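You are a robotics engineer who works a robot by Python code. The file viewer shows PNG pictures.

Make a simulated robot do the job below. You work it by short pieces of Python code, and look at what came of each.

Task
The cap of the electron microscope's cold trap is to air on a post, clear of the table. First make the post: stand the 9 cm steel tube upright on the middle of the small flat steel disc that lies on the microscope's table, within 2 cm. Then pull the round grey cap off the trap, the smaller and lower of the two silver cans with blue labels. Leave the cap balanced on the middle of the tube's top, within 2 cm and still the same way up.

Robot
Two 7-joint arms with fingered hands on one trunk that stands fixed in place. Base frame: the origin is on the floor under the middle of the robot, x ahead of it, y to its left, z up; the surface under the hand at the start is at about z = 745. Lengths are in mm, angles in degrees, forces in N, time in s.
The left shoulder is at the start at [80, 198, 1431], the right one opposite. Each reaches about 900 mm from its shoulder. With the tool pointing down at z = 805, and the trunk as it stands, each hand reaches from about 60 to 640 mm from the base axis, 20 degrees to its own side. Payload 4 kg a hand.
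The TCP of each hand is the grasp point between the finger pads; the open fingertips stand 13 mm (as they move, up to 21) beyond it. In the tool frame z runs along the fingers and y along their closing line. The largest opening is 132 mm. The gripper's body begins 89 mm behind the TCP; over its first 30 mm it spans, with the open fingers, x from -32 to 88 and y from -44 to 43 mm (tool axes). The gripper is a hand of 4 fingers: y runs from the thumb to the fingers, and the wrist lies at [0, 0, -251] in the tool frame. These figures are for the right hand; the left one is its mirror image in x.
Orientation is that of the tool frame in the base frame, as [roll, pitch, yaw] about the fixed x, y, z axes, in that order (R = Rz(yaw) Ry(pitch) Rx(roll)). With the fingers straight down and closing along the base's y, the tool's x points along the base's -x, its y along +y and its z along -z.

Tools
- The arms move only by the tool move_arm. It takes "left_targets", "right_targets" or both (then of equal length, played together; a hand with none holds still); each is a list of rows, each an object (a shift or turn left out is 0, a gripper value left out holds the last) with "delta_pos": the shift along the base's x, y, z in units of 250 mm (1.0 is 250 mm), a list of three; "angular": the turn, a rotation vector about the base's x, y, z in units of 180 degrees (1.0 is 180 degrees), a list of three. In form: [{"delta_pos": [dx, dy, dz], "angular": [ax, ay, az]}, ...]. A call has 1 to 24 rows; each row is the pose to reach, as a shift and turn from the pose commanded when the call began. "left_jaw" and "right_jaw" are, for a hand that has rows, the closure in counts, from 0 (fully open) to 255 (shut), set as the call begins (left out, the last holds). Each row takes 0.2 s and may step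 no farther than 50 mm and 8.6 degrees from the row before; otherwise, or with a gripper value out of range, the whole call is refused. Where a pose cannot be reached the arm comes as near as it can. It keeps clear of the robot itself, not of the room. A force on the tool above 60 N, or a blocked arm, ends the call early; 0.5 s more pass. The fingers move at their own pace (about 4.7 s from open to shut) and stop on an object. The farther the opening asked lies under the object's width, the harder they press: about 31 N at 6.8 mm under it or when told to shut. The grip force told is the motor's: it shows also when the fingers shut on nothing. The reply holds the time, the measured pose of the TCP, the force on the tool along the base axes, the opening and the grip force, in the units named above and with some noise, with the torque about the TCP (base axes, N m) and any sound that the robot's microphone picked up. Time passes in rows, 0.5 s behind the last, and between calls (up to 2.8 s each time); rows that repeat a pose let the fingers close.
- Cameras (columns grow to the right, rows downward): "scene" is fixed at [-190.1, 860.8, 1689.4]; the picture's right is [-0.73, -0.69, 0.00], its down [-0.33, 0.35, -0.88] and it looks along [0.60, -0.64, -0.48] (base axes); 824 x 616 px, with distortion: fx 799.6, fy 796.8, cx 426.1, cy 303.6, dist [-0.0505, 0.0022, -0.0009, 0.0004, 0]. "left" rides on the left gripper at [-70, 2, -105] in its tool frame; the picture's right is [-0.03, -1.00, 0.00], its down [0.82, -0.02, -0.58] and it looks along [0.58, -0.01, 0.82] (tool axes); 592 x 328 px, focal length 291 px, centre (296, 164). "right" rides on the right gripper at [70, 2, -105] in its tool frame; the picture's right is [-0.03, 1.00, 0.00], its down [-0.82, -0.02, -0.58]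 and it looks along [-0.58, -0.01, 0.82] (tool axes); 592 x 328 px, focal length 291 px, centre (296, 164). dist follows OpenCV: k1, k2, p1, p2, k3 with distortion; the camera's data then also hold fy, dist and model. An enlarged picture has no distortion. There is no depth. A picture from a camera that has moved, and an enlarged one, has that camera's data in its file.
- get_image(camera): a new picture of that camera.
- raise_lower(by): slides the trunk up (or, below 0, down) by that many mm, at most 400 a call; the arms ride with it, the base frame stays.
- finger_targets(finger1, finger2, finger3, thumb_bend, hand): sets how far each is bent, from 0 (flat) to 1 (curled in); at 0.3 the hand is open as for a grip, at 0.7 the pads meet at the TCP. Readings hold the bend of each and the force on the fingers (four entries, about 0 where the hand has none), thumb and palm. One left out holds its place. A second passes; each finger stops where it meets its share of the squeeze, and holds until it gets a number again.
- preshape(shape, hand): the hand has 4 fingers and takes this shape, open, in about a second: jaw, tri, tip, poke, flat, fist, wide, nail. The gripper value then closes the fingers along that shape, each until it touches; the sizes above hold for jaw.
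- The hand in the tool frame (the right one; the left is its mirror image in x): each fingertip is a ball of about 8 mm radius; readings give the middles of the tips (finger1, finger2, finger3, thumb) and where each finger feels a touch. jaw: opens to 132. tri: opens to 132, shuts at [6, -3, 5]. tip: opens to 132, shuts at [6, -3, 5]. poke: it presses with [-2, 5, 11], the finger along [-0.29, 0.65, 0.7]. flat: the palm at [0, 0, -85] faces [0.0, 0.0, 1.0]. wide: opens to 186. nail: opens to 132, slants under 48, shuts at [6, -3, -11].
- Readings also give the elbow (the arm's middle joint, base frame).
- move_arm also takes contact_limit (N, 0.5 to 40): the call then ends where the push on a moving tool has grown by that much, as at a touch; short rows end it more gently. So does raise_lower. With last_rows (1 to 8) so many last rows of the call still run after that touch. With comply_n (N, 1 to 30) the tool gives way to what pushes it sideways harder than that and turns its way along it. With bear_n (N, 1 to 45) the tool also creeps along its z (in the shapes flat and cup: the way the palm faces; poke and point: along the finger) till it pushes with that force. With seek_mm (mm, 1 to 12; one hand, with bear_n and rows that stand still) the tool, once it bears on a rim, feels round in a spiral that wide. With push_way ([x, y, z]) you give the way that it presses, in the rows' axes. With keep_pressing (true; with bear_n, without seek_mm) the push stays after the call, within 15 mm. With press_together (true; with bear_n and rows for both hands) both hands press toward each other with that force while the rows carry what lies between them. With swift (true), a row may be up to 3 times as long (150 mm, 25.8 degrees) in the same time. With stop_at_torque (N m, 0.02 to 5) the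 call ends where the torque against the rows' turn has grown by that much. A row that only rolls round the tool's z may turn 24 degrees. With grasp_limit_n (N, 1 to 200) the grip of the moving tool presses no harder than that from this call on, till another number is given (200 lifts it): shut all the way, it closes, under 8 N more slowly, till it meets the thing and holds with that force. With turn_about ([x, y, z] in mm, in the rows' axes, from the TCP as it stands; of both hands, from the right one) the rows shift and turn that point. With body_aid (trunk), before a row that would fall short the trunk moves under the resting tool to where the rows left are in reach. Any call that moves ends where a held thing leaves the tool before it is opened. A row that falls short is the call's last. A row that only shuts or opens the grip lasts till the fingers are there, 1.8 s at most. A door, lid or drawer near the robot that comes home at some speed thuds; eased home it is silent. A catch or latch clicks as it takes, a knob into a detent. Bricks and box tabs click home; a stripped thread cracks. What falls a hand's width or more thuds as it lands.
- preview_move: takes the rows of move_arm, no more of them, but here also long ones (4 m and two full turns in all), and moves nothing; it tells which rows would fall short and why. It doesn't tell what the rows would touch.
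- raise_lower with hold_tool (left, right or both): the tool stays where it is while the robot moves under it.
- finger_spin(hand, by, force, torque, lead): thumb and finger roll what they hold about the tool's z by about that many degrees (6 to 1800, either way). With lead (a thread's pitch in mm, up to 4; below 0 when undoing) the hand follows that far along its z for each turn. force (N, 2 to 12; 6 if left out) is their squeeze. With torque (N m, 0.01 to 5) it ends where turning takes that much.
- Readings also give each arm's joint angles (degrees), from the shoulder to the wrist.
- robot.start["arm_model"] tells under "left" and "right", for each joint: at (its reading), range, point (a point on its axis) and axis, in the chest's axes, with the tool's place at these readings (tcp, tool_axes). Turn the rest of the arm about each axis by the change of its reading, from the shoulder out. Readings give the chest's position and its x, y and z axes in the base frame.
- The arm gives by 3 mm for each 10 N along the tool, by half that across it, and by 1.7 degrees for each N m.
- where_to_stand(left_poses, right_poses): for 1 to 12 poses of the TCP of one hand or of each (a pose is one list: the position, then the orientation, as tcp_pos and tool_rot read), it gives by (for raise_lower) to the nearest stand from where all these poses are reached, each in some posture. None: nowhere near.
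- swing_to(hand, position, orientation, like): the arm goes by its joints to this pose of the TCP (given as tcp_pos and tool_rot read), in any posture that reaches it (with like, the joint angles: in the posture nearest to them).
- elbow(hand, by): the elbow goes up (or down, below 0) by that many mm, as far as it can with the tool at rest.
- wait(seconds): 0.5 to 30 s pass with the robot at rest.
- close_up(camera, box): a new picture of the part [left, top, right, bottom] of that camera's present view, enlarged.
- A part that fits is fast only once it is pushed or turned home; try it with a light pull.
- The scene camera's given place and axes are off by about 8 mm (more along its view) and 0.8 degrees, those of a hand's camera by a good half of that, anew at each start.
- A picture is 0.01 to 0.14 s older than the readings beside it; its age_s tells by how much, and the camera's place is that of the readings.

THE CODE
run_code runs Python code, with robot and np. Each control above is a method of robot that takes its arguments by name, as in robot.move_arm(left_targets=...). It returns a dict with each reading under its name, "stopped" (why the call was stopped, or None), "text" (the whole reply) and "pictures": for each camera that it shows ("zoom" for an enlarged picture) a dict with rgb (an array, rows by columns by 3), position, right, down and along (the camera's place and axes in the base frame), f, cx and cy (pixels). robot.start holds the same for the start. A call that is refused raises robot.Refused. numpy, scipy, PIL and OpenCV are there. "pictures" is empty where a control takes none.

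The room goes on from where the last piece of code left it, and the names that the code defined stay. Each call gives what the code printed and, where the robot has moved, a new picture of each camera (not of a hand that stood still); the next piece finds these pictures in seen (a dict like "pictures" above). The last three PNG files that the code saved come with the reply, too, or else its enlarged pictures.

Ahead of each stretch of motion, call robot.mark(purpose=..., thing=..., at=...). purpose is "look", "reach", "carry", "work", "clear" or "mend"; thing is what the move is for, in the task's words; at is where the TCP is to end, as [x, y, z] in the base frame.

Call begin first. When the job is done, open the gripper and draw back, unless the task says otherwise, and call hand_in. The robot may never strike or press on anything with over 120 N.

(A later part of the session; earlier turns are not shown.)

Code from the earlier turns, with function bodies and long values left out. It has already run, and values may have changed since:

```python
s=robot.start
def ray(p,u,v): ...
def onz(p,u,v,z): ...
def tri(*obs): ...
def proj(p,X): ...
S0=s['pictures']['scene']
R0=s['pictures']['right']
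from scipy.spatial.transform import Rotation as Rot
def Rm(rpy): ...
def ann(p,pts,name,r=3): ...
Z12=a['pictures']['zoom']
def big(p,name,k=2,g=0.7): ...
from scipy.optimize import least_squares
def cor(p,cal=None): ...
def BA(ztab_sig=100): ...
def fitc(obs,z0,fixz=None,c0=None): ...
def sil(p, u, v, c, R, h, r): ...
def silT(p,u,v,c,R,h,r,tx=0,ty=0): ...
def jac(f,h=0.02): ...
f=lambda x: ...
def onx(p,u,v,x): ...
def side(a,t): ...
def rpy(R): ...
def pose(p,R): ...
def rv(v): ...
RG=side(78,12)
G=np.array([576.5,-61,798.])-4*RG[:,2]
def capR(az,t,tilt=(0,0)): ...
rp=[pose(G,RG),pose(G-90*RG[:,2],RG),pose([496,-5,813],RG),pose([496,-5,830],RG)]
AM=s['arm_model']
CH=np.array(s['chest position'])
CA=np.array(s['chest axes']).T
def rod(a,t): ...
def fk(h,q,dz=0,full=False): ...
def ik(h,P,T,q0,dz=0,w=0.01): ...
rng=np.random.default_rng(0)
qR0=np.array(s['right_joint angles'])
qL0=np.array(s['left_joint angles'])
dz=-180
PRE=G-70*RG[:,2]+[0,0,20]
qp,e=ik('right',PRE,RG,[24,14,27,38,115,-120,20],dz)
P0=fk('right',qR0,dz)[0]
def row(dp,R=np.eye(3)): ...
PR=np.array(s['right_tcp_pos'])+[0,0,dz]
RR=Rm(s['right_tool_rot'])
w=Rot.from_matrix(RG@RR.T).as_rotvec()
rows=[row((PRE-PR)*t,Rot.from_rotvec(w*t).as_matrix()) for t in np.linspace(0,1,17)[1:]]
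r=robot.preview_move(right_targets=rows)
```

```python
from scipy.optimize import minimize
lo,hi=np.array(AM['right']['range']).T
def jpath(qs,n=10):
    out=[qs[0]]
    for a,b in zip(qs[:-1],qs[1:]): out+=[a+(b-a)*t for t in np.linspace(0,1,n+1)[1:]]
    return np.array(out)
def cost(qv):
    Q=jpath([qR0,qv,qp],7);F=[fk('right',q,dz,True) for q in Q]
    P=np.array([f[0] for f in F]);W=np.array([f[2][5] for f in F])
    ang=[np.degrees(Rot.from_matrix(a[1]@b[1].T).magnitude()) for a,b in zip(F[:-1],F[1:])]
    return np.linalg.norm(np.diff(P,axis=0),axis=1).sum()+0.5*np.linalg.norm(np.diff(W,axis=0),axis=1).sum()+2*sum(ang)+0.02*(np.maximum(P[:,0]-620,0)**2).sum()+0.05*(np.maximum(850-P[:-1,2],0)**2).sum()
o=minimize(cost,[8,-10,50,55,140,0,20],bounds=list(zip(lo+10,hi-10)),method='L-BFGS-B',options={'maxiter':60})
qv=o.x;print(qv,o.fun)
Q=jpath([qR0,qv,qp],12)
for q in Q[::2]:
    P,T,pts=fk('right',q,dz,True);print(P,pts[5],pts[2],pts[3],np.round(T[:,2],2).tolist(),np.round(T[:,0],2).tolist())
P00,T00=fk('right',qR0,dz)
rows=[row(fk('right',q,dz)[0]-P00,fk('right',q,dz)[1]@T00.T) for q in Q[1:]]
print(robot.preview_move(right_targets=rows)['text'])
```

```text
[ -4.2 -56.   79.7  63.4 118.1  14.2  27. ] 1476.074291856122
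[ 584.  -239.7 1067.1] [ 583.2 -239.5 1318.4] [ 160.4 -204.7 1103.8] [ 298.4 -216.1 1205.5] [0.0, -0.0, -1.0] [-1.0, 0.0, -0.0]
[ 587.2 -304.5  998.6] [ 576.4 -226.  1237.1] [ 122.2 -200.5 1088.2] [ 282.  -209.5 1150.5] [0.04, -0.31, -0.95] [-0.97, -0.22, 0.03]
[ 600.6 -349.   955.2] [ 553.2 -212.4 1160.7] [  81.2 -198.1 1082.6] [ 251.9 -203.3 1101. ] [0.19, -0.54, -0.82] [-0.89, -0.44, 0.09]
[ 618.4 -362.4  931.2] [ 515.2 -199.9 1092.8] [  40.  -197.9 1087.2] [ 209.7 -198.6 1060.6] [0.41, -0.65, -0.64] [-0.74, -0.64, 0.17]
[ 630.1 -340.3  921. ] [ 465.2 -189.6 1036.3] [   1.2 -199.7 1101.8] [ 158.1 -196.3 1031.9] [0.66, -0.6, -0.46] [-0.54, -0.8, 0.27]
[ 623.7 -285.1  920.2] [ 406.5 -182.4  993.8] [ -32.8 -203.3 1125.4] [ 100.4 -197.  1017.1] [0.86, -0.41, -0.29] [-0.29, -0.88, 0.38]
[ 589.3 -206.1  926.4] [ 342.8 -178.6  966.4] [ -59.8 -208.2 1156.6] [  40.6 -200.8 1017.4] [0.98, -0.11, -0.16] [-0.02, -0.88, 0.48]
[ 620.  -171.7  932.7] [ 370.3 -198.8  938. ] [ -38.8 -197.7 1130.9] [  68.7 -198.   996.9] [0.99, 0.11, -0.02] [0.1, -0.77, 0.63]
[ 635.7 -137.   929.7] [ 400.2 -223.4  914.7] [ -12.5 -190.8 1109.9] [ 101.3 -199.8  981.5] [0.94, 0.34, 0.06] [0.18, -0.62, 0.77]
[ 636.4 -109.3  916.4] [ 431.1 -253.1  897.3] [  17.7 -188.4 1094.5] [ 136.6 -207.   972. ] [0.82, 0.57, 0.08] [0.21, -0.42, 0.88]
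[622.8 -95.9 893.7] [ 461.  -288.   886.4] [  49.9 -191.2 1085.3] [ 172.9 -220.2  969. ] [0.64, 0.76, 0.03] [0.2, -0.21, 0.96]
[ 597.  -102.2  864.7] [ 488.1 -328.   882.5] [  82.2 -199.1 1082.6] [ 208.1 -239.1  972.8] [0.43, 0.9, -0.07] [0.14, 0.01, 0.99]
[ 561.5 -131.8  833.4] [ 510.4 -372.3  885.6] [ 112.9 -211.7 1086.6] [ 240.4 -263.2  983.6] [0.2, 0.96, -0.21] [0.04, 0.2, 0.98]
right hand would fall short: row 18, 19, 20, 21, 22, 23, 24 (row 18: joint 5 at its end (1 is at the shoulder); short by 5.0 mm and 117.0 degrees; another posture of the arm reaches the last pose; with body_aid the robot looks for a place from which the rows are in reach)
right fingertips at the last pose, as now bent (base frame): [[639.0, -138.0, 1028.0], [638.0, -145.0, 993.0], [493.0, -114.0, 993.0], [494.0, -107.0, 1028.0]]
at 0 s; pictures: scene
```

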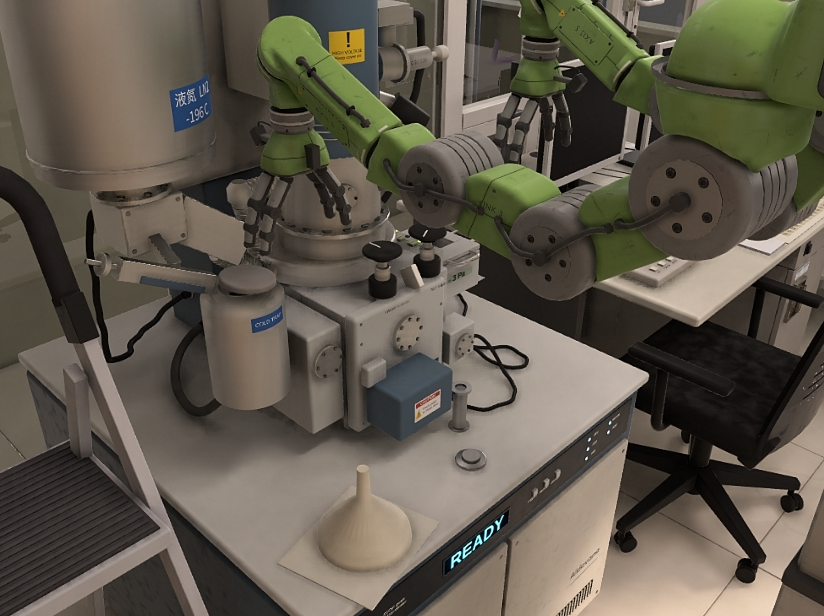

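```python
print('ribbed',tri((cor(S0),408,108),(cor(R0),385,228)))
HP=np.array([[35,82,13],[-35,82,13],[35,-82,13],[-35,-82,13],[88,0,-100]])
def cost(qv):
    Q=jpath([qR0,qv],9);F=[fk('right',q,dz,True) for q in Q]+[fk('right',qp,dz,True)]
    P=np.array([f[0] for f in F]);W=np.array([f[2][5] for f in F])
    H=np.array([(HP@f[1].T+f[0])[:,0].max() for f in F])
    ang=[np.degrees(Rot.from_matrix(a[1]@b[1].T).magnitude()) for a,b in zip(F[:-1],F[1:])]
    return np.linalg.norm(np.diff(P,axis=0),axis=1).sum()+0.5*np.linalg.norm(np.diff(W,axis=0),axis=1).sum()+2*sum(ang)+0.02*(np.maximum(H[:-1]-655,0)**2).sum()+0.05*max(P[-2,1]+200,0)**2+0.05*max(P[-2,0]-560,0)**2+0.05*max(900-P[-2,2],0)**2+0.1*max(-40-qv[1],0)**2
b=list(zip(lo+10,hi-10));b[5]=(-120,-50);b[4]=(60,135)
o=minimize(cost,[18,-40,70,55,115,-50,20],bounds=b,method='L-BFGS-B',options={'maxiter':80})
qv=o.x;print(qv,o.fun)
for q in jpath([qR0,qv],10):
    P,T,pts=fk('right',q,0,True);print(P,pts[5],pts[3],np.round(T[:,2],2).tolist(),(HP@T.T+P)[:,0].max().round())
PV,TV=fk('right',qv,0)
q=qv;w=Rot.from_matrix(RG@TV.T).as_rotvec();print(np.degrees(w))
for t in np.linspace(0,1,6):
    q,e=ik('right',(PV+[0,0,dz])*(1-t)+PRE*t,Rot.from_rotvec(w*t).as_matrix()@TV,q,dz);print(q,round(e,1))
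q=qL0;PL,TL=fk('left',qL0)
for d in (-50,-100,-150,-180,-200):
    q,e=ik('left',PL,TL,q,d);print(d,q,round(e,1))
```

```text
ribbed (array([ 742.3, -150.8, 1238.5]), [68.71747295331133, 68.71747295331137])
[ 30.2 -53.2  85.   41.6 135.  -50.   88.6] 1688.5481825815978
[ 584.  -239.7 1247.1] [ 583.2 -239.5 1498.4] [ 298.4 -216.1 1385.5] [0.0, -0.0, -1.0] 619.0
[ 584.1 -325.9 1201.7] [ 580.1 -261.8 1444.7] [ 288.7 -224.8 1354.4] [0.02, -0.25, -0.97] 622.0
[ 590.6 -400.8 1171. ] [ 569.9 -282.9 1392. ] [ 274.4 -231.8 1325. ] [0.08, -0.47, -0.88] 633.0
[ 602.7 -458.9 1151. ] [ 553.1 -302.  1341. ] [ 256.  -236.9 1297.6] [0.2, -0.62, -0.76] 648.0
[ 617.8 -496.3 1138.3] [ 530.2 -318.3 1292.5] [ 233.9 -239.3 1273.1] [0.35, -0.71, -0.61] 664.0
[ 632.1 -511.3 1129.9] [ 501.9 -331.2 1247.2] [ 208.9 -238.9 1251.7] [0.52, -0.72, -0.47] 676.0
[ 641.3 -504.1 1124.3] [ 469.  -340.2 1205.5] [ 181.5 -235.4 1234. ] [0.69, -0.65, -0.32] 679.0
[ 641.1 -476.5 1120.7] [ 432.3 -345.  1168. ] [ 152.8 -228.7 1220.4] [0.83, -0.52, -0.19] 672.0
[ 628.2 -431.9 1118.8] [ 392.9 -345.3 1135.2] [ 123.4 -218.8 1211.1] [0.94, -0.34, -0.07] 657.0
[ 600.5 -374.4 1118.4] [ 351.7 -341.2 1107.4] [  94.1 -205.9 1206.4] [0.99, -0.13, 0.04] 624.0
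[ 557.5 -308.8 1119.2] [ 309.7 -332.6 1084.8] [  65.9 -190.4 1206.2] [0.99, 0.09, 0.14] 583.0
[-96.5 -67.2  50.9]
[ 30.2 -53.2  85.   41.6 135.  -50.   88.6] 0.0
[ 32.2 -33.8  67.4  35.  143.4 -75.9  74.6] 0.0
[ 32.6 -14.8  51.9  28.1 145.3 -98.3  63.6] 0.0
[  31.     1.2   39.9   23.5  141.4 -113.8   51.3] 0.0
[  27.4   10.3   34.    23.7  131.1 -120.    37.4] 0.0
[  22.    11.2   34.4   30.5  116.3 -119.1   24.6] 0.0
-50 [  -0.    58.9   36.9   20.8  111.4  157.8 -158.6] 0.0
-100 [  -0.    67.3   37.1   12.8  109.2  160.3 -160.8] 0.0
-150 [  -0.    78.8   31.7    7.1  107.8  161.8 -162.2] 0.0
-180 [  -0.    87.4   24.8    5.6  107.3  162.4 -162.7] 0.0
-200 [  -0.    94.3   17.6    5.9  107.   162.7 -163. ] 0.0
at 0 s; pictures: none, as the robot has not moved
```

```python
def dev(qv):
    P=np.array([fk('right',q,dz)[0] for q in jpath([qR0,qv],9)]);d=P[-1]-P[0]
    t=np.clip((P-P[0])@d/(d@d),0,1);return np.linalg.norm(P-P[0]-t[:,None]*d,axis=1)
b[5]=(-120,-45);b[4]=(60,145)
o=minimize(lambda q:cost(q)+0.05*(np.maximum(dev(q)-150,0)**2).sum(),[15,-45,70,55,135,-50,60],bounds=b,method='L-BFGS-B',options={'maxiter':80})
qv=o.x;print(qv,o.fun,dev(qv))
for q in jpath([qR0,qv],10):
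    P,T,pts=fk('right',q,0,True);print(P,pts[5],pts[3],np.round(T[:,2],2).tolist(),np.round(T[:,0],2).tolist(),(HP@T.T+P)[:,0].max().round())
for qv in ([16,-40,65,55,135,-55,50],[18,-40,55,55,130,-60,40]):
  qv=np.array(qv,float);print(qv,cost(qv),dev(qv))
  for q in jpath([qR0,qv],8):
    P,T,pts=fk('right',q,0,True);print(P,pts[5],pts[3],np.round(T[:,2],2).tolist(),np.round(T[:,0],2).tolist(),(HP@T.T+P)[:,0].max().round())
```

```text
[ 10.2 -56.   84.7  61.6 145.  -45.   89.3] 2414.6351263441206 [  0.   82.1 145.2 186.  202.5 194.1 161.6 108.4  50.    0. ]
[ 584.  -239.7 1247.1] [ 583.2 -239.5 1498.4] [ 298.4 -216.1 1385.5] [0.0, -0.0, -1.0] [-1.0, 0.0, -0.0] 619.0
[ 592.4 -302.9 1208.3] [ 578.9 -244.  1452.2] [ 289.2 -217.4 1353.3] [0.05, -0.23, -0.97] [-1.0, -0.08, -0.04] 633.0
[ 611.2 -355.  1184. ] [ 569.2 -247.9 1407.4] [ 275.3 -218.  1322.9] [0.17, -0.43, -0.89] [-0.98, -0.17, -0.1] 657.0
[ 636.6 -390.4 1172.6] [ 554.5 -251.  1364.8] [ 257.2 -217.9 1294.7] [0.33, -0.55, -0.77] [-0.94, -0.3, -0.19] 684.0
[ 663.3 -405.9 1172. ] [ 535.1 -253.3 1325. ] [ 235.1 -216.9 1269.6] [0.51, -0.61, -0.61] [-0.85, -0.44, -0.28] 708.0
[ 685.2 -400.6 1180.5] [ 511.5 -254.6 1288.7] [ 209.5 -215.1 1248. ] [0.69, -0.58, -0.43] [-0.72, -0.59, -0.36] 723.0
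[ 696.3 -376.  1196. ] [ 484.4 -255.  1256.2] [ 181.2 -212.4 1230.4] [0.84, -0.48, -0.24] [-0.54, -0.72, -0.43] 729.0
[ 691.8 -335.6 1216.5] [ 454.2 -254.5 1228.1] [ 150.6 -208.8 1217.3] [0.95, -0.32, -0.05] [-0.31, -0.83, -0.48] 724.0
[ 668.8 -284.2 1239.5] [ 421.8 -253.  1204.7] [ 118.5 -204.3 1208.8] [0.98, -0.12, 0.14] [-0.04, -0.88, -0.48] 698.0
[ 626.3 -227.1 1262.2] [ 387.9 -250.6 1186.1] [  85.6 -199.1 1205.3] [0.95, 0.09, 0.3] [0.23, -0.87, -0.44] 665.0
[ 565.7 -169.5 1281.7] [ 353.2 -247.4 1172.7] [  52.6 -193.3 1206.7] [0.85, 0.31, 0.43] [0.48, -0.8, -0.36] 613.0
[ 16. -40.  65.  55. 135. -55.  50.] 2362.89417017333 [  0.   96.1 171.8 223.5 248.8 247.  219.4 167.7  93.3   0. ]
[ 584.  -239.7 1247.1] [ 583.2 -239.5 1498.4] [ 298.4 -216.1 1385.5] [0.0, -0.0, -1.0] [-1.0, 0.0, -0.0] 619.0
[ 598.3 -333.  1197.4] [ 584.5 -252.2 1434.9] [ 292.  -220.9 1346.2] [0.05, -0.32, -0.95] [-0.99, -0.17, 0.0] 647.0
[ 627.3 -404.4 1169.6] [ 576.3 -263.8 1371.6] [ 278.4 -224.4 1307.7] [0.2, -0.56, -0.8] [-0.93, -0.36, 0.01] 687.0
[ 663.9 -442.7 1156.7] [ 558.8 -273.5 1310. ] [ 257.7 -226.2 1271.4] [0.42, -0.67, -0.61] [-0.83, -0.55, 0.04] 728.0
[ 696.5 -443.1 1151.8] [ 532.5 -280.9 1251.6] [ 230.5 -225.7 1238.6] [0.65, -0.65, -0.4] [-0.68, -0.73, 0.08] 757.0
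[ 712.6 -407.4 1150.1] [ 498.1 -285.3 1197.8] [ 197.6 -222.7 1210.5] [0.85, -0.49, -0.19] [-0.47, -0.87, 0.14] 759.0
[ 701.5 -343.1 1148.7] [ 456.7 -286.5 1150. ] [ 159.8 -217.  1188.2] [0.97, -0.23, -0.01] [-0.22, -0.95, 0.21] 726.0
[ 657.1 -261.8 1145.4] [ 409.4 -284.  1109.2] [ 118.5 -208.3 1172.8] [0.99, 0.09, 0.14] [0.04, -0.95, 0.31] 685.0
[ 578.9 -176.1 1138.6] [ 357.8 -278.  1076.5] [  74.9 -196.8 1164.9] [0.88, 0.41, 0.25] [0.28, -0.86, 0.42] 632.0
[ 18. -40.  55.  55. 130. -60.  40.] 2467.894587251755 [  0.  103.7 186.3 243.  271.2 270.6 241.4 184.9 103.2   0. ]
[ 584.  -239.7 1247.1] [ 583.2 -239.5 1498.4] [ 298.4 -216.1 1385.5] [0.0, -0.0, -1.0] [-1.0, 0.0, -0.0] 619.0
[ 596.3 -339.5 1188.6] [ 587.6 -254.8 1425.1] [ 293.4 -222.  1342.8] [0.03, -0.34, -0.94] [-0.98, -0.19, 0.03] 646.0
[ 622.3 -415.6 1151.7] [ 579.8 -268.7 1351.1] [ 279.8 -226.4 1300.4] [0.17, -0.58, -0.79] [-0.92, -0.39, 0.09] 686.0
[ 655.8 -455.9 1126.9] [ 559.9 -280.1 1278.7] [ 257.5 -228.5 1260.2] [0.38, -0.7, -0.6] [-0.8, -0.58, 0.16] 727.0
[ 685.3 -454.7 1106.3] [ 528.2 -288.2 1210. ] [ 227.3 -227.8 1223.9] [0.62, -0.66, -0.41] [-0.62, -0.74, 0.25] 754.0
[ 697.  -414.1 1086. ] [ 486.  -292.1 1147.1] [ 190.  -223.7 1193.2] [0.84, -0.49, -0.24] [-0.4, -0.85, 0.34] 752.0
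[ 679.3 -342.2 1065.6] [ 434.6 -291.2 1091.9] [ 147.1 -215.8 1169.7] [0.97, -0.2, -0.11] [-0.14, -0.9, 0.42] 712.0
[ 625.  -251.8 1046.8] [ 375.9 -285.1 1046. ] [ 100.  -204.2 1154.6] [0.99, 0.13, 0.0] [0.11, -0.86, 0.5] 647.0
[ 533.5 -157.1 1031.8] [ 311.8 -273.7 1010.8] [  50.8 -188.8 1149. ] [0.88, 0.46, 0.08] [0.33, -0.74, 0.58] 584.0
at 0 s; pictures: none, as the robot has not moved
```

```python
def angd(A,B): return np.degrees(np.arccos(np.clip((np.trace(A@B.T)-1)/2,-1,1)))
F0=fk('right',qR0,dz,True);FP=fk('right',qp,dz,True)
def cost2(x):
    qa,qb=x[:7],x[7:]
    F=[F0]+[fk('right',q,dz,True) for q in jpath([qa,qb],5)]+[FP]
    P=np.array([f[0] for f in F]);W=np.array([f[2][5] for f in F])
    H=np.array([(HP@f[1].T+f[0])[:,0].max() for f in F])
    ang=[angd(a[1],b[1]) for a,b in zip(F[:-1],F[1:])]
    return np.linalg.norm(np.diff(P,axis=0),axis=1).sum()+0.5*np.linalg.norm(np.diff(W,axis=0),axis=1).sum()+2*sum(ang)+0.02*(np.maximum(H[1:-1]-620,0)**2).sum()+0.05*max(P[-2,1]+240,0)**2+0.05*(np.maximum(910-P[:-1,2],0)**2).sum()+0.3*(np.linalg.norm(qa-qR0)+np.linalg.norm(qb-qa)+np.linalg.norm(qp-qb))
ba=list(zip(lo+8,hi-8));ba[5]=(65,160);ba[4]=(60,155);bb=list(zip(lo+8,hi-8));bb[5]=(-120,-45);bb[4]=(40,140)
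o=minimize(cost2,[12,-30,80,40,150,65,0,22,-30,60,40,110,-50,40],bounds=ba+bb,method='L-BFGS-B',options={'maxiter':100})
qa,qb=o.x[:7],o.x[7:];print(qa,qb,o.fun)
for q in jpath([qa,qb],6):
    P,T,pts=fk('right',q,dz,True);print(P,pts[5],pts[3],np.round(T[:,2],2).tolist(),np.round(T[:,0],2).tolist(),(HP@T.T+P)[:,0].max().round())
PA,TA=fk('right',qa,dz);PB,TB=fk('right',qb,dz)
print(angd(RR,TA),angd(TA,TB),angd(TB,RG))
w=Rot.from_matrix(TA@RR.T).as_rotvec()
rows=[row((PA-PR)*t,Rot.from_rotvec(w*t).as_matrix()) for t in np.linspace(0,1,11)[1:]]
print(robot.preview_move(right_targets=rows)['text'])
```

```text
[-11.9 -50.9  84.1  82.8 117.4  65.   35.6] [ 19.1 -45.5  62.1  67.9 140.  -45.   40.1] 1324.5308301751402
[ 573.1 -243.5 1055.4] [ 354.9 -140.  1124.8] [  70.9 -199.7 1023.8] [0.87, -0.41, -0.28] [-0.47, -0.86, -0.2] 614.0
[ 594. -256. 1054.] [ 362.7 -164.6 1090. ] [  66.5 -199.5 1016. ] [0.92, -0.36, -0.14] [-0.38, -0.92, -0.09] 627.0
[ 606.6 -260.9 1048.6] [ 365.5 -190.2 1055. ] [  61.9 -198.5 1008.6] [0.96, -0.28, -0.03] [-0.28, -0.96, 0.02] 631.0
[ 609.9 -260.  1039.3] [ 363.2 -215.9 1019.8] [  57.1 -196.6 1001.4] [0.98, -0.18, 0.08] [-0.18, -0.97, 0.13] 633.0
[ 603.4 -254.6 1026.7] [ 355.9 -240.7  984.9] [  52.4 -193.9  994.7] [0.98, -0.06, 0.17] [-0.09, -0.97, 0.24] 632.0
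[ 586.9 -245.8 1011.6] [ 343.8 -263.7  950.4] [  47.9 -190.3  988.2] [0.97, 0.07, 0.24] [-0.01, -0.94, 0.33] 621.0
[ 561.  -234.3  994.5] [ 327.3 -283.9  916.6] [  43.6 -185.8  982.2] [0.93, 0.2, 0.31] [0.05, -0.9, 0.43] 605.0
88.66519384517493 62.17235969690013 90.333847031561
every row is in reach
right fingertips at the last pose, as now bent (base frame): [[555.0, -237.0, 1162.0], [572.0, -206.0, 1169.0], [595.0, -251.0, 1308.0], [578.0, -282.0, 1301.0]]
at 0 s; pictures: scene
```

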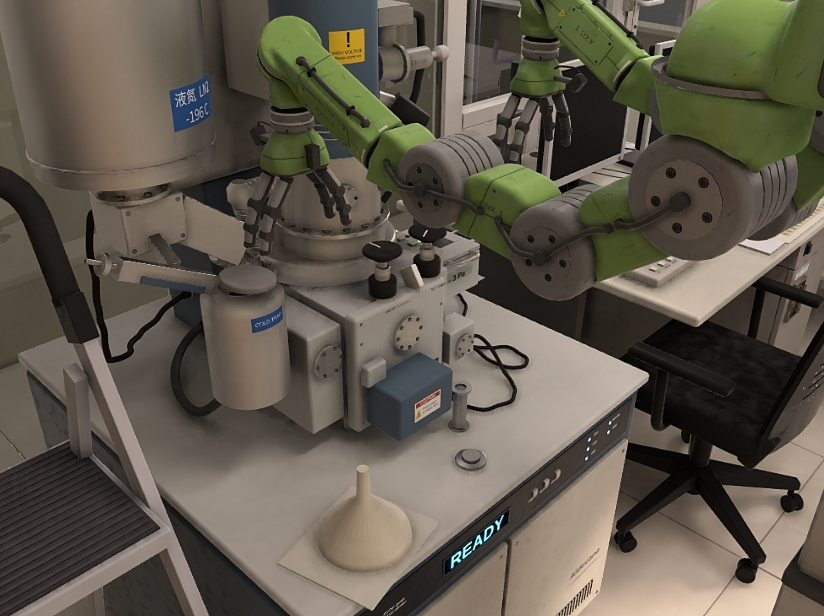

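```python
def cost3(x):
    Pa=fk('right',x[:7],dz)[0];Pb=fk('right',x[7:],dz)[0]
    return cost2(x)+0.05*max(Pa[2]-945,0)**2+0.05*max(Pb[2]-930,0)**2+0.05*max(Pb[1]+270,0)**2+0.05*max(Pa[1]+280,0)**2
ba[0]=(3,60)
o=minimize(cost3,[12,-30,80,40,150,65,0,22,-30,60,40,110,-50,40],bounds=ba+bb,method='L-BFGS-B',options={'maxiter':100})
qa,qb=o.x[:7],o.x[7:];print(qa,qb,o.fun)
for q in jpath([qa,qb],6):
    P,T,pts=fk('right',q,dz,True);print(P,pts[5],pts[3],np.round(T[:,2],2).tolist(),np.round(T[:,0],2).tolist(),(HP@T.T+P)[:,0].max().round())
PA,TA=fk('right',qa,dz);PB,TB=fk('right',qb,dz)
print(angd(RR,TA),angd(TA,TB),angd(TB,RG))
w=Rot.from_matrix(TA@RR.T).as_rotvec()
rows=[row((PA-PR)*t,Rot.from_rotvec(w*t).as_matrix()) for t in np.linspace(0,1,11)[1:]]
print(robot.preview_move(right_targets=rows)['text'])
q=qb;w=Rot.from_matrix(RG@TB.T).as_rotvec()
for t in np.linspace(0,1,6):
    q,e=ik('right',PB*(1-t)+PRE*t,Rot.from_rotvec(w*t).as_matrix()@TB,q,dz);print(q,round(e,1))
```

```text
[  3.  -53.2  87.   74.1 140.4  65.   38.4] [ 21.9 -42.1  64.5  53.4 140.  -45.   46.7] 1419.7724729733334
[ 559.1 -300.9  950.9] [ 368.9 -213.2 1089.8] [  67.8 -197.4 1030.5] [0.76, -0.35, -0.55] [-0.62, -0.66, -0.43] 608.0
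[ 580.5 -327.5  954.6] [ 371.1 -229.5 1053.1] [  67.1 -196.7 1022.1] [0.83, -0.39, -0.39] [-0.53, -0.77, -0.35] 623.0
[ 595.4 -339.5  957.9] [ 369.7 -245.7 1016.4] [  66.5 -196.  1014.1] [0.9, -0.37, -0.23] [-0.43, -0.87, -0.25] 631.0
[ 603.3 -337.4  957.7] [ 364.9 -261.2  979.9] [  66.  -195.1 1006.3] [0.95, -0.3, -0.09] [-0.31, -0.94, -0.13] 630.0
[ 603.4 -322.6  951.9] [ 356.7 -275.6  943.9] [  65.5 -194.2  998.7] [0.98, -0.19, 0.03] [-0.19, -0.98, 0.0] 625.0
[ 594.5 -297.5  939.5] [ 345.2 -288.4  908.6] [  65.1 -193.3  991.5] [0.99, -0.04, 0.12] [-0.05, -0.99, 0.14] 619.0
[ 575.5 -264.8  920.5] [ 330.9 -299.3  874.4] [  64.7 -192.3  984.5] [0.97, 0.14, 0.18] [0.09, -0.96, 0.27] 609.0
65.43531578711864 74.73488481294223 101.00442463851336
every row is in reach
right fingertips at the last pose, as now bent (base frame): [[534.0, -264.0, 1069.0], [556.0, -240.0, 1084.0], [588.0, -339.0, 1190.0], [566.0, -362.0, 1175.0]]
[ 21.9 -42.1  64.5  53.4 140.  -45.   46.7] 0.0
[ 26.9 -29.5  55.7  45.9 138.7 -69.6  45.9] 0.0
[ 29.2 -16.2  47.6  38.9 136.8 -89.7  42.8] 0.0
[  28.9   -4.1   41.    33.3  132.9 -104.7   37.8] 0.0
[  26.3    5.3   36.4   30.2  126.  -114.2   31.4] 0.0
[  22.    11.2   34.4   30.5  116.3 -119.1   24.6] 0.0
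at 0 s; pictures: scene
```

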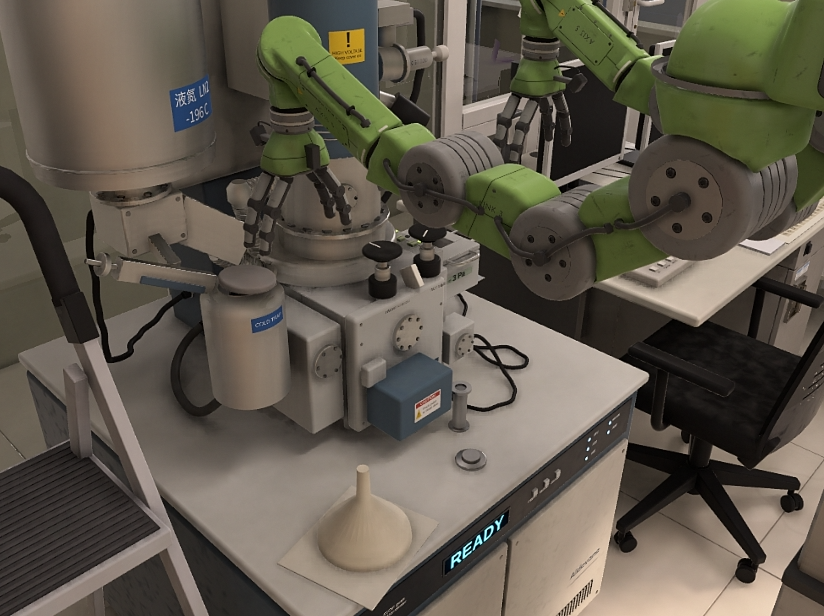

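```python
CMD={'right':(np.array(s['right_tcp_pos'],float),Rm(s['right_tool_rot'])),'left':(np.array(s['left_tcp_pos'],float),Rm(s['left_tool_rot']))}
def interp(P0,R0,wps,step=35,astep=7.5):
    out=[]
    for wp in wps:
        P,R=np.array(wp[0],float),wp[1];st=wp[2] if len(wp)>2 else step
        w=Rot.from_matrix(R@R0.T).as_rotvec()
        n=max(1,int(np.ceil(max(np.linalg.norm(P-P0)/st,np.degrees(np.linalg.norm(w))/astep)-1e-6)))
        out+=[(P0+(P-P0)*t,Rot.from_rotvec(w*t).as_matrix()@R0) for t in np.linspace(0,1,n+1)[1:]]
        P0,R0=P,R
    return out
def mkrows(h,poses):
    P0,R0=CMD[h];return [row(P-P0,R@R0.T) for P,R in poses]
def show(r,h):
    print('stopped',r['stopped'],'clock',r.get('clock'))
    for k in r:
        if k.startswith(h+'_') or 'sound' in k: print(' ',k,r[k])
def go(h,wps=None,poses=None,jaw=None,prev=False,**kw):
    global last
    if poses is None: poses=interp(*CMD[h],wps)
    rows=mkrows(h,poses)
    if prev: print(len(rows),robot.preview_move(**{h+'_targets':rows})['text']);return
    if jaw is not None: kw[h+'_jaw']=int(jaw)
    r=robot.move_arm(**{h+'_targets':rows},**kw);last=r
    if r['stopped']: CMD[h]=(np.array(r[h+'_tcp_pos'],float),Rm(r[h+'_tool_rot']))
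    else: CMD[h]=poses[-1]
    show(r,h);print('cmd',CMD[h][0],'ang err',round(angd(CMD[h][1],Rm(r[h+'_tool_rot'])),2))
    return r
robot.mark(purpose='reach',thing='steel tube',at=G.round(0).tolist())
r=go('right',[(PA-[0,0,dz],TA)],jaw=130)
print(r['text'])
```

```text
stopped None clock 2.3
  right_tcp_pos [556.5, -298.9, 1131.7]
  right_tool_rot [-127.7, 25.3, -133.0]
  right_force [0.6, 0.3, -0.2]
  right_wrist_torque [-0.03, -0.04, -0.02]
  right_finger_gap 64.1
  right_grip_force 0.1
  right_shape jaw
  right_bend [0.51, 0.51, 0.51, 0.51]
  right_finger forces [0.1, 0.0, 0.0, 0.1, 0.1, 0.0]
  right_fingertips [[18.0, 39.8, 5.2], [-17.8, 40.3, 5.2], [-17.9, -39.8, 5.4], [18.0, -39.6, 5.4]]
  right_joint angles [2.8, -38.0, 62.0, 94.1, 138.3, 76.8, 30.6]
  right_elbow [76.3, -198.0, 1161.5]
cmd [ 559.1 -300.9 1130.9] ang err 0.06
clock: 2.3
left_tcp_pos: [680.7, 197.5, 1195.8]
left_tool_rot: [180.0, -0.1, 179.9]
left_force: [-0.1, -0.3, 0.0]
left_wrist_torque: [-0.02, 0.02, 0.02]
left_finger_gap: 131.9
left_grip_force: 0.1
left_shape: jaw
left_bend: [0.3, 0.3, 0.3, 0.3]
left_finger forces: [0.1, 0.0, 0.0, 0.0, 0.0, 0.1]
left_fingertips: [[-18.2, 73.8, 4.3], [18.2, 72.9, 5.1], [17.8, -74.1, 5.6], [-17.5, -74.1, 5.4]]
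left_joint angles: [0.0, 53.9, 31.5, 29.5, 115.2, 153.5, -154.8]
left_elbow: [384.7, 201.1, 1354.4]
right_tcp_pos: [556.5, -298.9, 1131.7]
right_tool_rot: [-127.7, 25.3, -133.0]
right_force: [0.6, 0.3, -0.2]
right_wrist_torque: [-0.03, -0.04, -0.02]
right_finger_gap: 64.1
right_grip_force: 0.1
right_shape: jaw
right_bend: [0.51, 0.51, 0.51, 0.51]
right_finger forces: [0.1, 0.0, 0.0, 0.1, 0.1, 0.0]
right_fingertips: [[18.0, 39.8, 5.2], [-17.8, 40.3, 5.2], [-17.9, -39.8, 5.4], [18.0, -39.6, 5.4]]
right_joint angles: [2.8, -38.0, 62.0, 94.1, 138.3, 76.8, 30.6]
right_elbow: [76.3, -198.0, 1161.5]
right joints allow a turn about the tool's z of: [150.0, -210.0]
trunk travel left (down, up): [-840.0, 0.0]
chest position: [3.3, -0.4, 1430.3]
chest axes: [[1.0, 0.0, -0.0019], [0.0, 1.0, 0.0001], [0.0019, -0.0001, 1.0]]
at 2 s; pictures: scene, right
```

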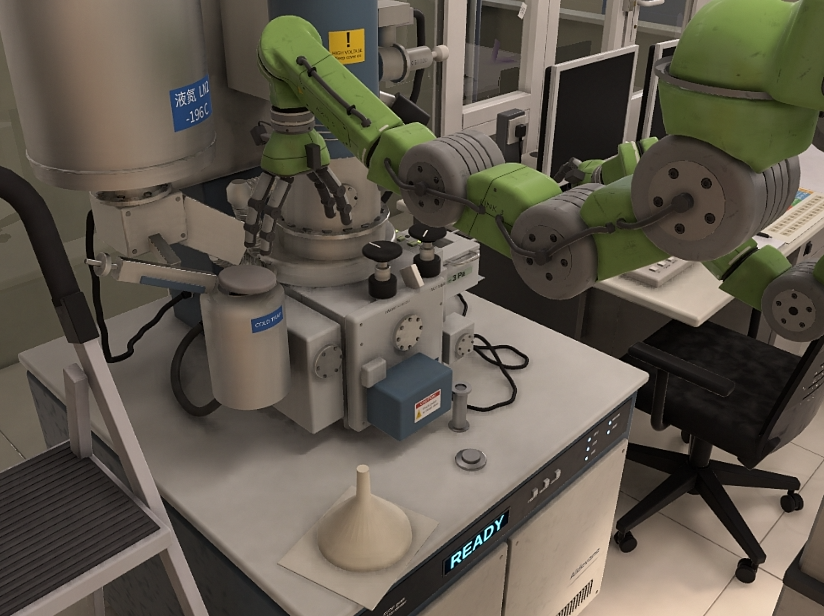

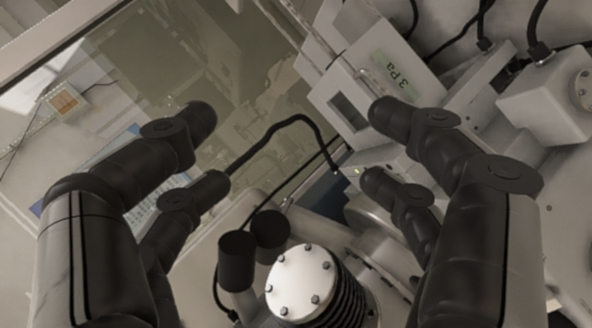

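```python
def grab(c):
    p=dict(seen[c]);p['cam']=c;return p
R1=grab('right')
print('ribbed face',tri((cor(R1),301,283),(cor(R0),338,219)))
qa=np.array(last['right_joint angles'])
HP=np.array([[35,50,13],[-35,50,13],[35,-50,13],[-35,-50,13],[88,0,-100]])
for qb in ([22,-40,60,58,138,-50,44],[28,-36,55,54,132,-65,44],[30,-34,52,52,125,-70,48]):
  qb=np.array(qb,float);print(qb)
  for q in jpath([qa,qb],6):
    P,T,pts=fk('right',q,0,True);print(P,pts[5],pts[3],np.round(T[:,2],2).tolist(),np.round(T[:,0],2).tolist(),(HP@T.T+P)[:,0].max().round())
  print(angd(T,RG))
```

```text
ribbed face (array([ 694.9, -206.3, 1180.9]), [2.0732737247478377, 2.0732737247479025])
[ 22. -40.  60.  58. 138. -50.  44.]
[ 552.9 -299.7 1132.5] [ 362.7 -211.9 1271.4] [  76.9 -197.9 1159.4] [0.76, -0.35, -0.55] [-0.62, -0.66, -0.43] 595.0
[ 578.1 -335.4 1144.4] [ 370.1 -228.6 1236.8] [  74.5 -197.5 1158.9] [0.83, -0.42, -0.37] [-0.54, -0.77, -0.33] 615.0
[ 596.2 -350.7 1155.4] [ 372.5 -245.6 1201.1] [  72.2 -196.9 1158.3] [0.89, -0.42, -0.18] [-0.45, -0.87, -0.2] 627.0
[ 606.6 -346.3 1160.3] [ 369.9 -262.  1164.9] [  69.9 -196.  1157.8] [0.94, -0.34, -0.02] [-0.34, -0.94, -0.05] 631.0
[ 607.6 -324.6 1155.8] [ 362.3 -277.2 1128.6] [  67.7 -194.9 1157.3] [0.98, -0.19, 0.11] [-0.2, -0.97, 0.11] 632.0
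[ 596.8 -289.5 1140.5] [ 350.  -290.3 1092.7] [  65.6 -193.4 1156.9] [0.98, 0.0, 0.19] [-0.05, -0.96, 0.27] 620.0
[ 571.7 -245.7 1115.3] [ 333.4 -300.8 1057.7] [  63.6 -191.8 1156.4] [0.95, 0.22, 0.23] [0.11, -0.91, 0.41] 603.0
91.78484264070391
[ 28. -36.  55.  54. 132. -65.  44.]
[ 552.9 -299.7 1132.5] [ 362.7 -211.9 1271.4] [  76.9 -197.9 1159.4] [0.76, -0.35, -0.55] [-0.62, -0.66, -0.43] 595.0
[ 579.6 -346.5 1145.4] [ 371.8 -234.  1230.9] [  75.7 -197.6 1157.4] [0.83, -0.45, -0.34] [-0.55, -0.78, -0.3] 616.0
[ 597.6 -366.1 1155.7] [ 374.  -256.5 1189.3] [  74.4 -197.1 1155.4] [0.89, -0.44, -0.13] [-0.45, -0.88, -0.12] 628.0
[ 607.  -359.5 1155.1] [ 369.4 -278.  1147. ] [  73.3 -196.4 1153.4] [0.95, -0.32, 0.03] [-0.33, -0.94, 0.08] 631.0
[ 605.  -331.  1139.1] [ 358.3 -297.5 1104.9] [  72.2 -195.6 1151.4] [0.98, -0.13, 0.14] [-0.17, -0.95, 0.27] 628.0
[ 587.1 -287.1 1107.4] [ 341.1 -313.6 1063.7] [  71.1 -194.5 1149.5] [0.98, 0.11, 0.17] [0.02, -0.9, 0.44] 611.0
[ 549.5 -234.6 1063.9] [ 318.6 -325.4 1024. ] [  70.2 -193.3 1147.6] [0.92, 0.36, 0.16] [0.21, -0.79, 0.58] 585.0
80.2221616956658
[ 30. -34.  52.  52. 125. -70.  48.]
[ 552.9 -299.7 1132.5] [ 362.7 -211.9 1271.4] [  76.9 -197.9 1159.4] [0.76, -0.35, -0.55] [-0.62, -0.66, -0.43] 595.0
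[ 579.2 -352.3 1144.5] [ 372.5 -235.8 1227.5] [  76.  -197.6 1156.5] [0.82, -0.46, -0.33] [-0.55, -0.78, -0.28] 616.0
[ 597.1 -373.  1152.4] [ 374.6 -260.1 1182.2] [  75.2 -197.2 1153.6] [0.89, -0.45, -0.12] [-0.46, -0.88, -0.09] 628.0
[ 606.8 -363.4 1145.5] [ 368.8 -283.3 1136.4] [  74.4 -196.6 1150.8] [0.95, -0.32, 0.04] [-0.32, -0.94, 0.13] 631.0
[ 604.1 -329.3 1118.5] [ 355.6 -303.8 1091. ] [  73.6 -195.9 1148. ] [0.99, -0.1, 0.11] [-0.13, -0.94, 0.33] 625.0
[ 582.1 -278.9 1072.9] [ 335.6 -320.3 1046.8] [  72.9 -195.1 1145.4] [0.98, 0.16, 0.1] [0.09, -0.87, 0.49] 607.0
[ 535.2 -220.6 1016.1] [ 310.  -331.4 1004.5] [  72.3 -194.1 1142.7] [0.9, 0.44, 0.05] [0.33, -0.74, 0.59] 573.0
77.56566049187809
at 2 s; pictures: none, as the robot has not moved
```

```python
r=robot.raise_lower(by=-180,hold_tool='left');last=r;print(r['text'])
```

```text
clock: 8.1
left_tcp_pos: [681.3, 196.3, 1197.3]
left_tool_rot: [180.0, -0.1, 179.9]
left_force: [0.0, 0.4, 0.3]
left_wrist_torque: [0.01, 0.0, 0.0]
left_finger_gap: 131.9
left_grip_force: 0.1
left_shape: jaw
left_bend: [0.3, 0.3, 0.3, 0.3]
left_finger forces: [0.1, 0.0, 0.0, 0.0, 0.0, 0.0]
left_fingertips: [[-18.2, 73.8, 4.3], [18.2, 72.9, 5.1], [17.8, -74.1, 5.6], [-17.5, -74.1, 5.4]]
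left_joint angles: [0.0, 81.3, 28.9, 7.5, 107.0, 162.7, -163.0]
left_elbow: [389.6, 195.8, 1341.8]
right_tcp_pos: [558.0, -299.3, 959.9]
right_tool_rot: [-127.7, 25.2, -133.2]
right_force: [0.6, -0.5, 0.5]
right_wrist_torque: [0.01, -0.01, 0.0]
right_finger_gap: 64.0
right_grip_force: 0.1
right_shape: jaw
right_bend: [0.51, 0.51, 0.51, 0.51]
right_finger forces: [0.0, 0.0, 0.0, 0.1, 0.0, 0.0]
right_fingertips: [[18.0, 39.8, 5.2], [-17.8, 40.3, 5.2], [-17.9, -39.8, 5.4], [18.0, -39.6, 5.4]]
right_joint angles: [3.0, -30.9, 49.2, 101.2, 138.1, 78.2, 29.5]
right_elbow: [80.0, -199.1, 982.6]
right hand out of reach, approached as far as the arm can: row 1
trunk travel left (down, up): [-683.0, 157.0]
chest position: [3.6, -0.3, 1273.1]
chest axes: [[1.0, 0.0, -0.0027], [0.0, 1.0, 0.0], [0.0027, 0.0, 1.0]]
at 8 s; pictures: scene, right
```

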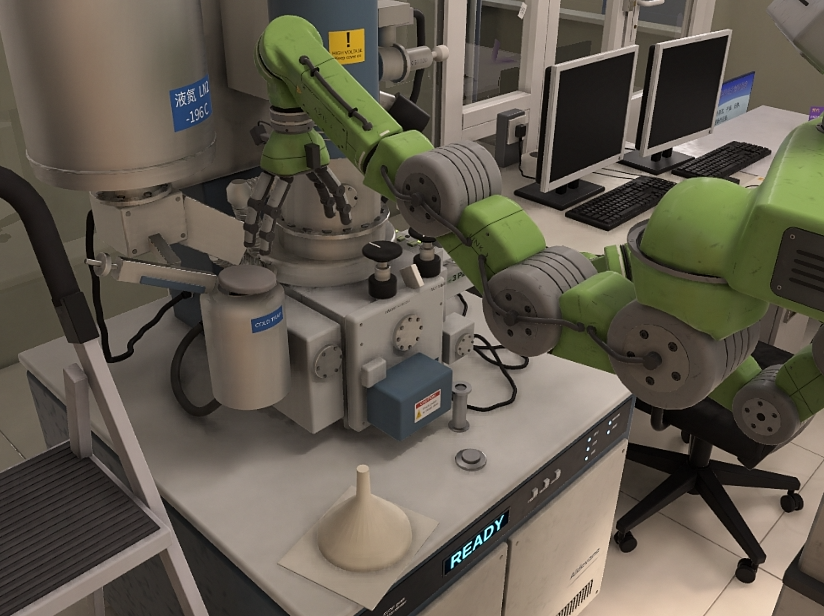

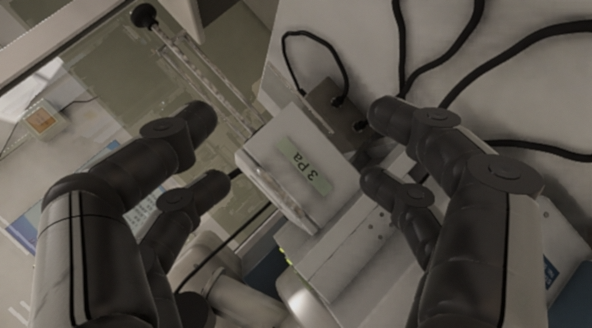

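```python
R2=grab('right');dz=-157
qa=np.array(last['right_joint angles'])
for nm,P in (('pre',PRE),('G',G),('put',np.array([496,-5,813.]))):
    print(nm,ik('right',P,RG,qp,dz))
for qb in ([28,-34,50,56,130,-65,46],):
  qb=np.array(qb,float);print(qb)
  for q in jpath([qa,qb],6):
    P,T,pts=fk('right',q,dz,True);print(P,pts[5],pts[3],np.round(T[:,2],2).tolist(),np.round(T[:,0],2).tolist(),(HP@T.T+P)[:,0].max().round())
  print(angd(T,RG))
PB,TB=fk('right',qb,dz)
```

```text
pre (array([  22. ,   16.4,   23.4,   33.7,  115.5, -118.2,   21.6]), np.float64(0.0008659636353620696))
G (array([  13.5,   22. ,   15. ,   29.6,  111.4, -104.8,    9.8]), np.float64(0.0028649673674926586))
put (array([  7.4,  -7.5,  31.6,  53. , 110. , -99.8,  19. ]), np.float64(0.0027975592317324074))
[ 28. -34.  50.  56. 130. -65.  46.]
[ 553.1 -301.   961.9] [ 362.7 -212.9 1100.2] [  79.8 -198.1  981.3] [0.76, -0.35, -0.55] [-0.62, -0.66, -0.43] 595.0
[ 578.9 -349.8  975.2] [ 372.2 -234.9 1060.3] [  77.5 -197.8  981.5] [0.82, -0.46, -0.34] [-0.55, -0.78, -0.29] 615.0
[ 596.4 -370.   985.6] [ 374.3 -257.2 1018.8] [  75.3 -197.3  981.7] [0.88, -0.45, -0.13] [-0.46, -0.88, -0.12] 627.0
[ 605.9 -362.4  984. ] [ 369.2 -278.5  976.7] [  73.1 -196.4  982. ] [0.94, -0.33, 0.03] [-0.34, -0.94, 0.08] 630.0
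[ 603.9 -331.8  965.8] [ 356.9 -297.4  934.7] [  71.1 -195.2  982.2] [0.98, -0.14, 0.12] [-0.17, -0.95, 0.27] 627.0
[ 585.2 -284.8  931.1] [ 338.3 -312.6  893.6] [  69.2 -193.7  982.5] [0.98, 0.11, 0.15] [0.03, -0.9, 0.44] 608.0
[ 545.  -229.   885.1] [ 314.  -323.   854.3] [  67.6 -191.9  982.8] [0.92, 0.37, 0.12] [0.25, -0.79, 0.56] 581.0
81.03139297267015
at 8 s; pictures: none, as the robot has not moved
```

```python
qb=np.array([28,-33,51,56,130,-65,46.]);PB,TB=fk('right',qb,dz);PB=PB+[4,0,-2];print(PB)
r=robot.swing_to(hand='right',position=PB.tolist(),orientation=rpy(TB),like=qb.tolist());last=r;print(r['text'])
CMD['right']=(PB,TB)
go('right',[(PRE,RG),(G,RG)],prev=True)
```

```text
[ 558.5 -234.   899.7]
Traceback (most recent call last):
  File "code25", line 3, in <module>
    r=robot.swing_to(hand='right',position=PB.tolist(),orientation=rpy(TB),like=qb.tolist());last=r;print(r['text'])
Refused: it found no way there; nothing moved
at 8 s; pictures: scene
```

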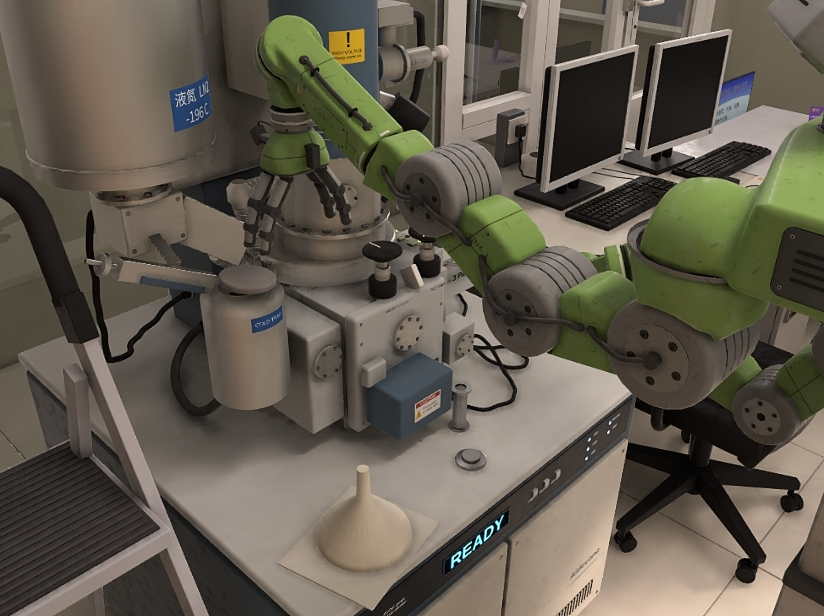

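```python
CMD['right']=(np.array(last['right_tcp_pos']),Rm(last['right_tool_rot']))
for d in ([0,0,0],[0,0,-20],[0,0,-60],[-30,0,0],[30,0,0],[0,-50,0]):
    print(d,robot.preview_move(right_targets=[row(d)])['text'])
P,T=CMD['right'];print(np.array(last['right_fingertips'])@T.T+P)
go('right',[(PB,TB)],prev=True)
go('right',[(PRE,RG)],prev=True)
print(robot.where_to_stand(right_poses=[pose(PB,TB)])['text'],robot.where_to_stand(right_poses=[pose(PRE,RG)])['text'],robot.where_to_stand(right_poses=[pose(G,RG)])['text'])
```

```text
[0, 0, 0] every row is in reach
right fingertips at the last pose, as now bent (base frame): [[540.0, -287.0, 922.0], [562.0, -264.0, 937.0], [579.0, -317.0, 994.0], [557.0, -340.0, 979.0]]
[0, 0, -20] every row is in reach
right fingertips at the last pose, as now bent (base frame): [[540.0, -287.0, 902.0], [562.0, -264.0, 917.0], [579.0, -317.0, 974.0], [557.0, -340.0, 959.0]]
[0, 0, -60] every row is in reach
right fingertips at the last pose, as now bent (base frame): [[540.0, -287.0, 862.0], [562.0, -264.0, 877.0], [579.0, -317.0, 934.0], [557.0, -340.0, 919.0]]
[-30, 0, 0] every row is in reach
right fingertips at the last pose, as now bent (base frame): [[510.0, -287.0, 922.0], [532.0, -264.0, 937.0], [549.0, -317.0, 994.0], [527.0, -340.0, 979.0]]
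[30, 0, 0] every row is in reach
right fingertips at the last pose, as now bent (base frame): [[570.0, -287.0, 922.0], [592.0, -264.0, 937.0], [609.0, -317.0, 994.0], [587.0, -340.0, 979.0]]
[0, -50, 0] every row is in reach
right fingertips at the last pose, as now bent (base frame): [[540.0, -337.0, 922.0], [562.0, -314.0, 937.0], [579.0, -367.0, 994.0], [557.0, -390.0, 979.0]]
[[ 542.2 -286.6  920.9]
 [ 564.3 -262.6  935.7]
 [ 581.7 -315.8  993. ]
 [ 559.4 -339.4  977.6]]
13 right hand would fall short: row 6, 7, 8, 9, 10, 11, 12, 13 (row 6: joint 5 at its end (1 is at the shoulder); short by 3.0 mm and 4.0 degrees; another posture of the arm reaches the last pose; with body_aid the robot looks for a place from which the rows are in reach)
right fingertips at the last pose, as now bent (base frame): [[578.0, -267.0, 880.0], [570.0, -239.0, 859.0], [543.0, -199.0, 923.0], [552.0, -227.0, 944.0]]
24 right hand would fall short: row 6, 7, 8, 9, 10, 11, 12, 13, 14, 15, 16, 17, 18, 19, 20, 21, 22, 23, 24 (row 6: the arm would meet the robot's body; short by 4.0 mm and 4.0 degrees; another posture of the arm reaches the last pose; with body_aid the robot looks for a place from which the rows are in reach)
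right fingertips at the last pose, as now bent (base frame): [[600.0, -133.0, 851.0], [598.0, -140.0, 816.0], [520.0, -123.0, 816.0], [522.0, -116.0, 851.0]]
by: 0.0 by: -200.0 by: -200.0
at 8 s; pictures: scene
```

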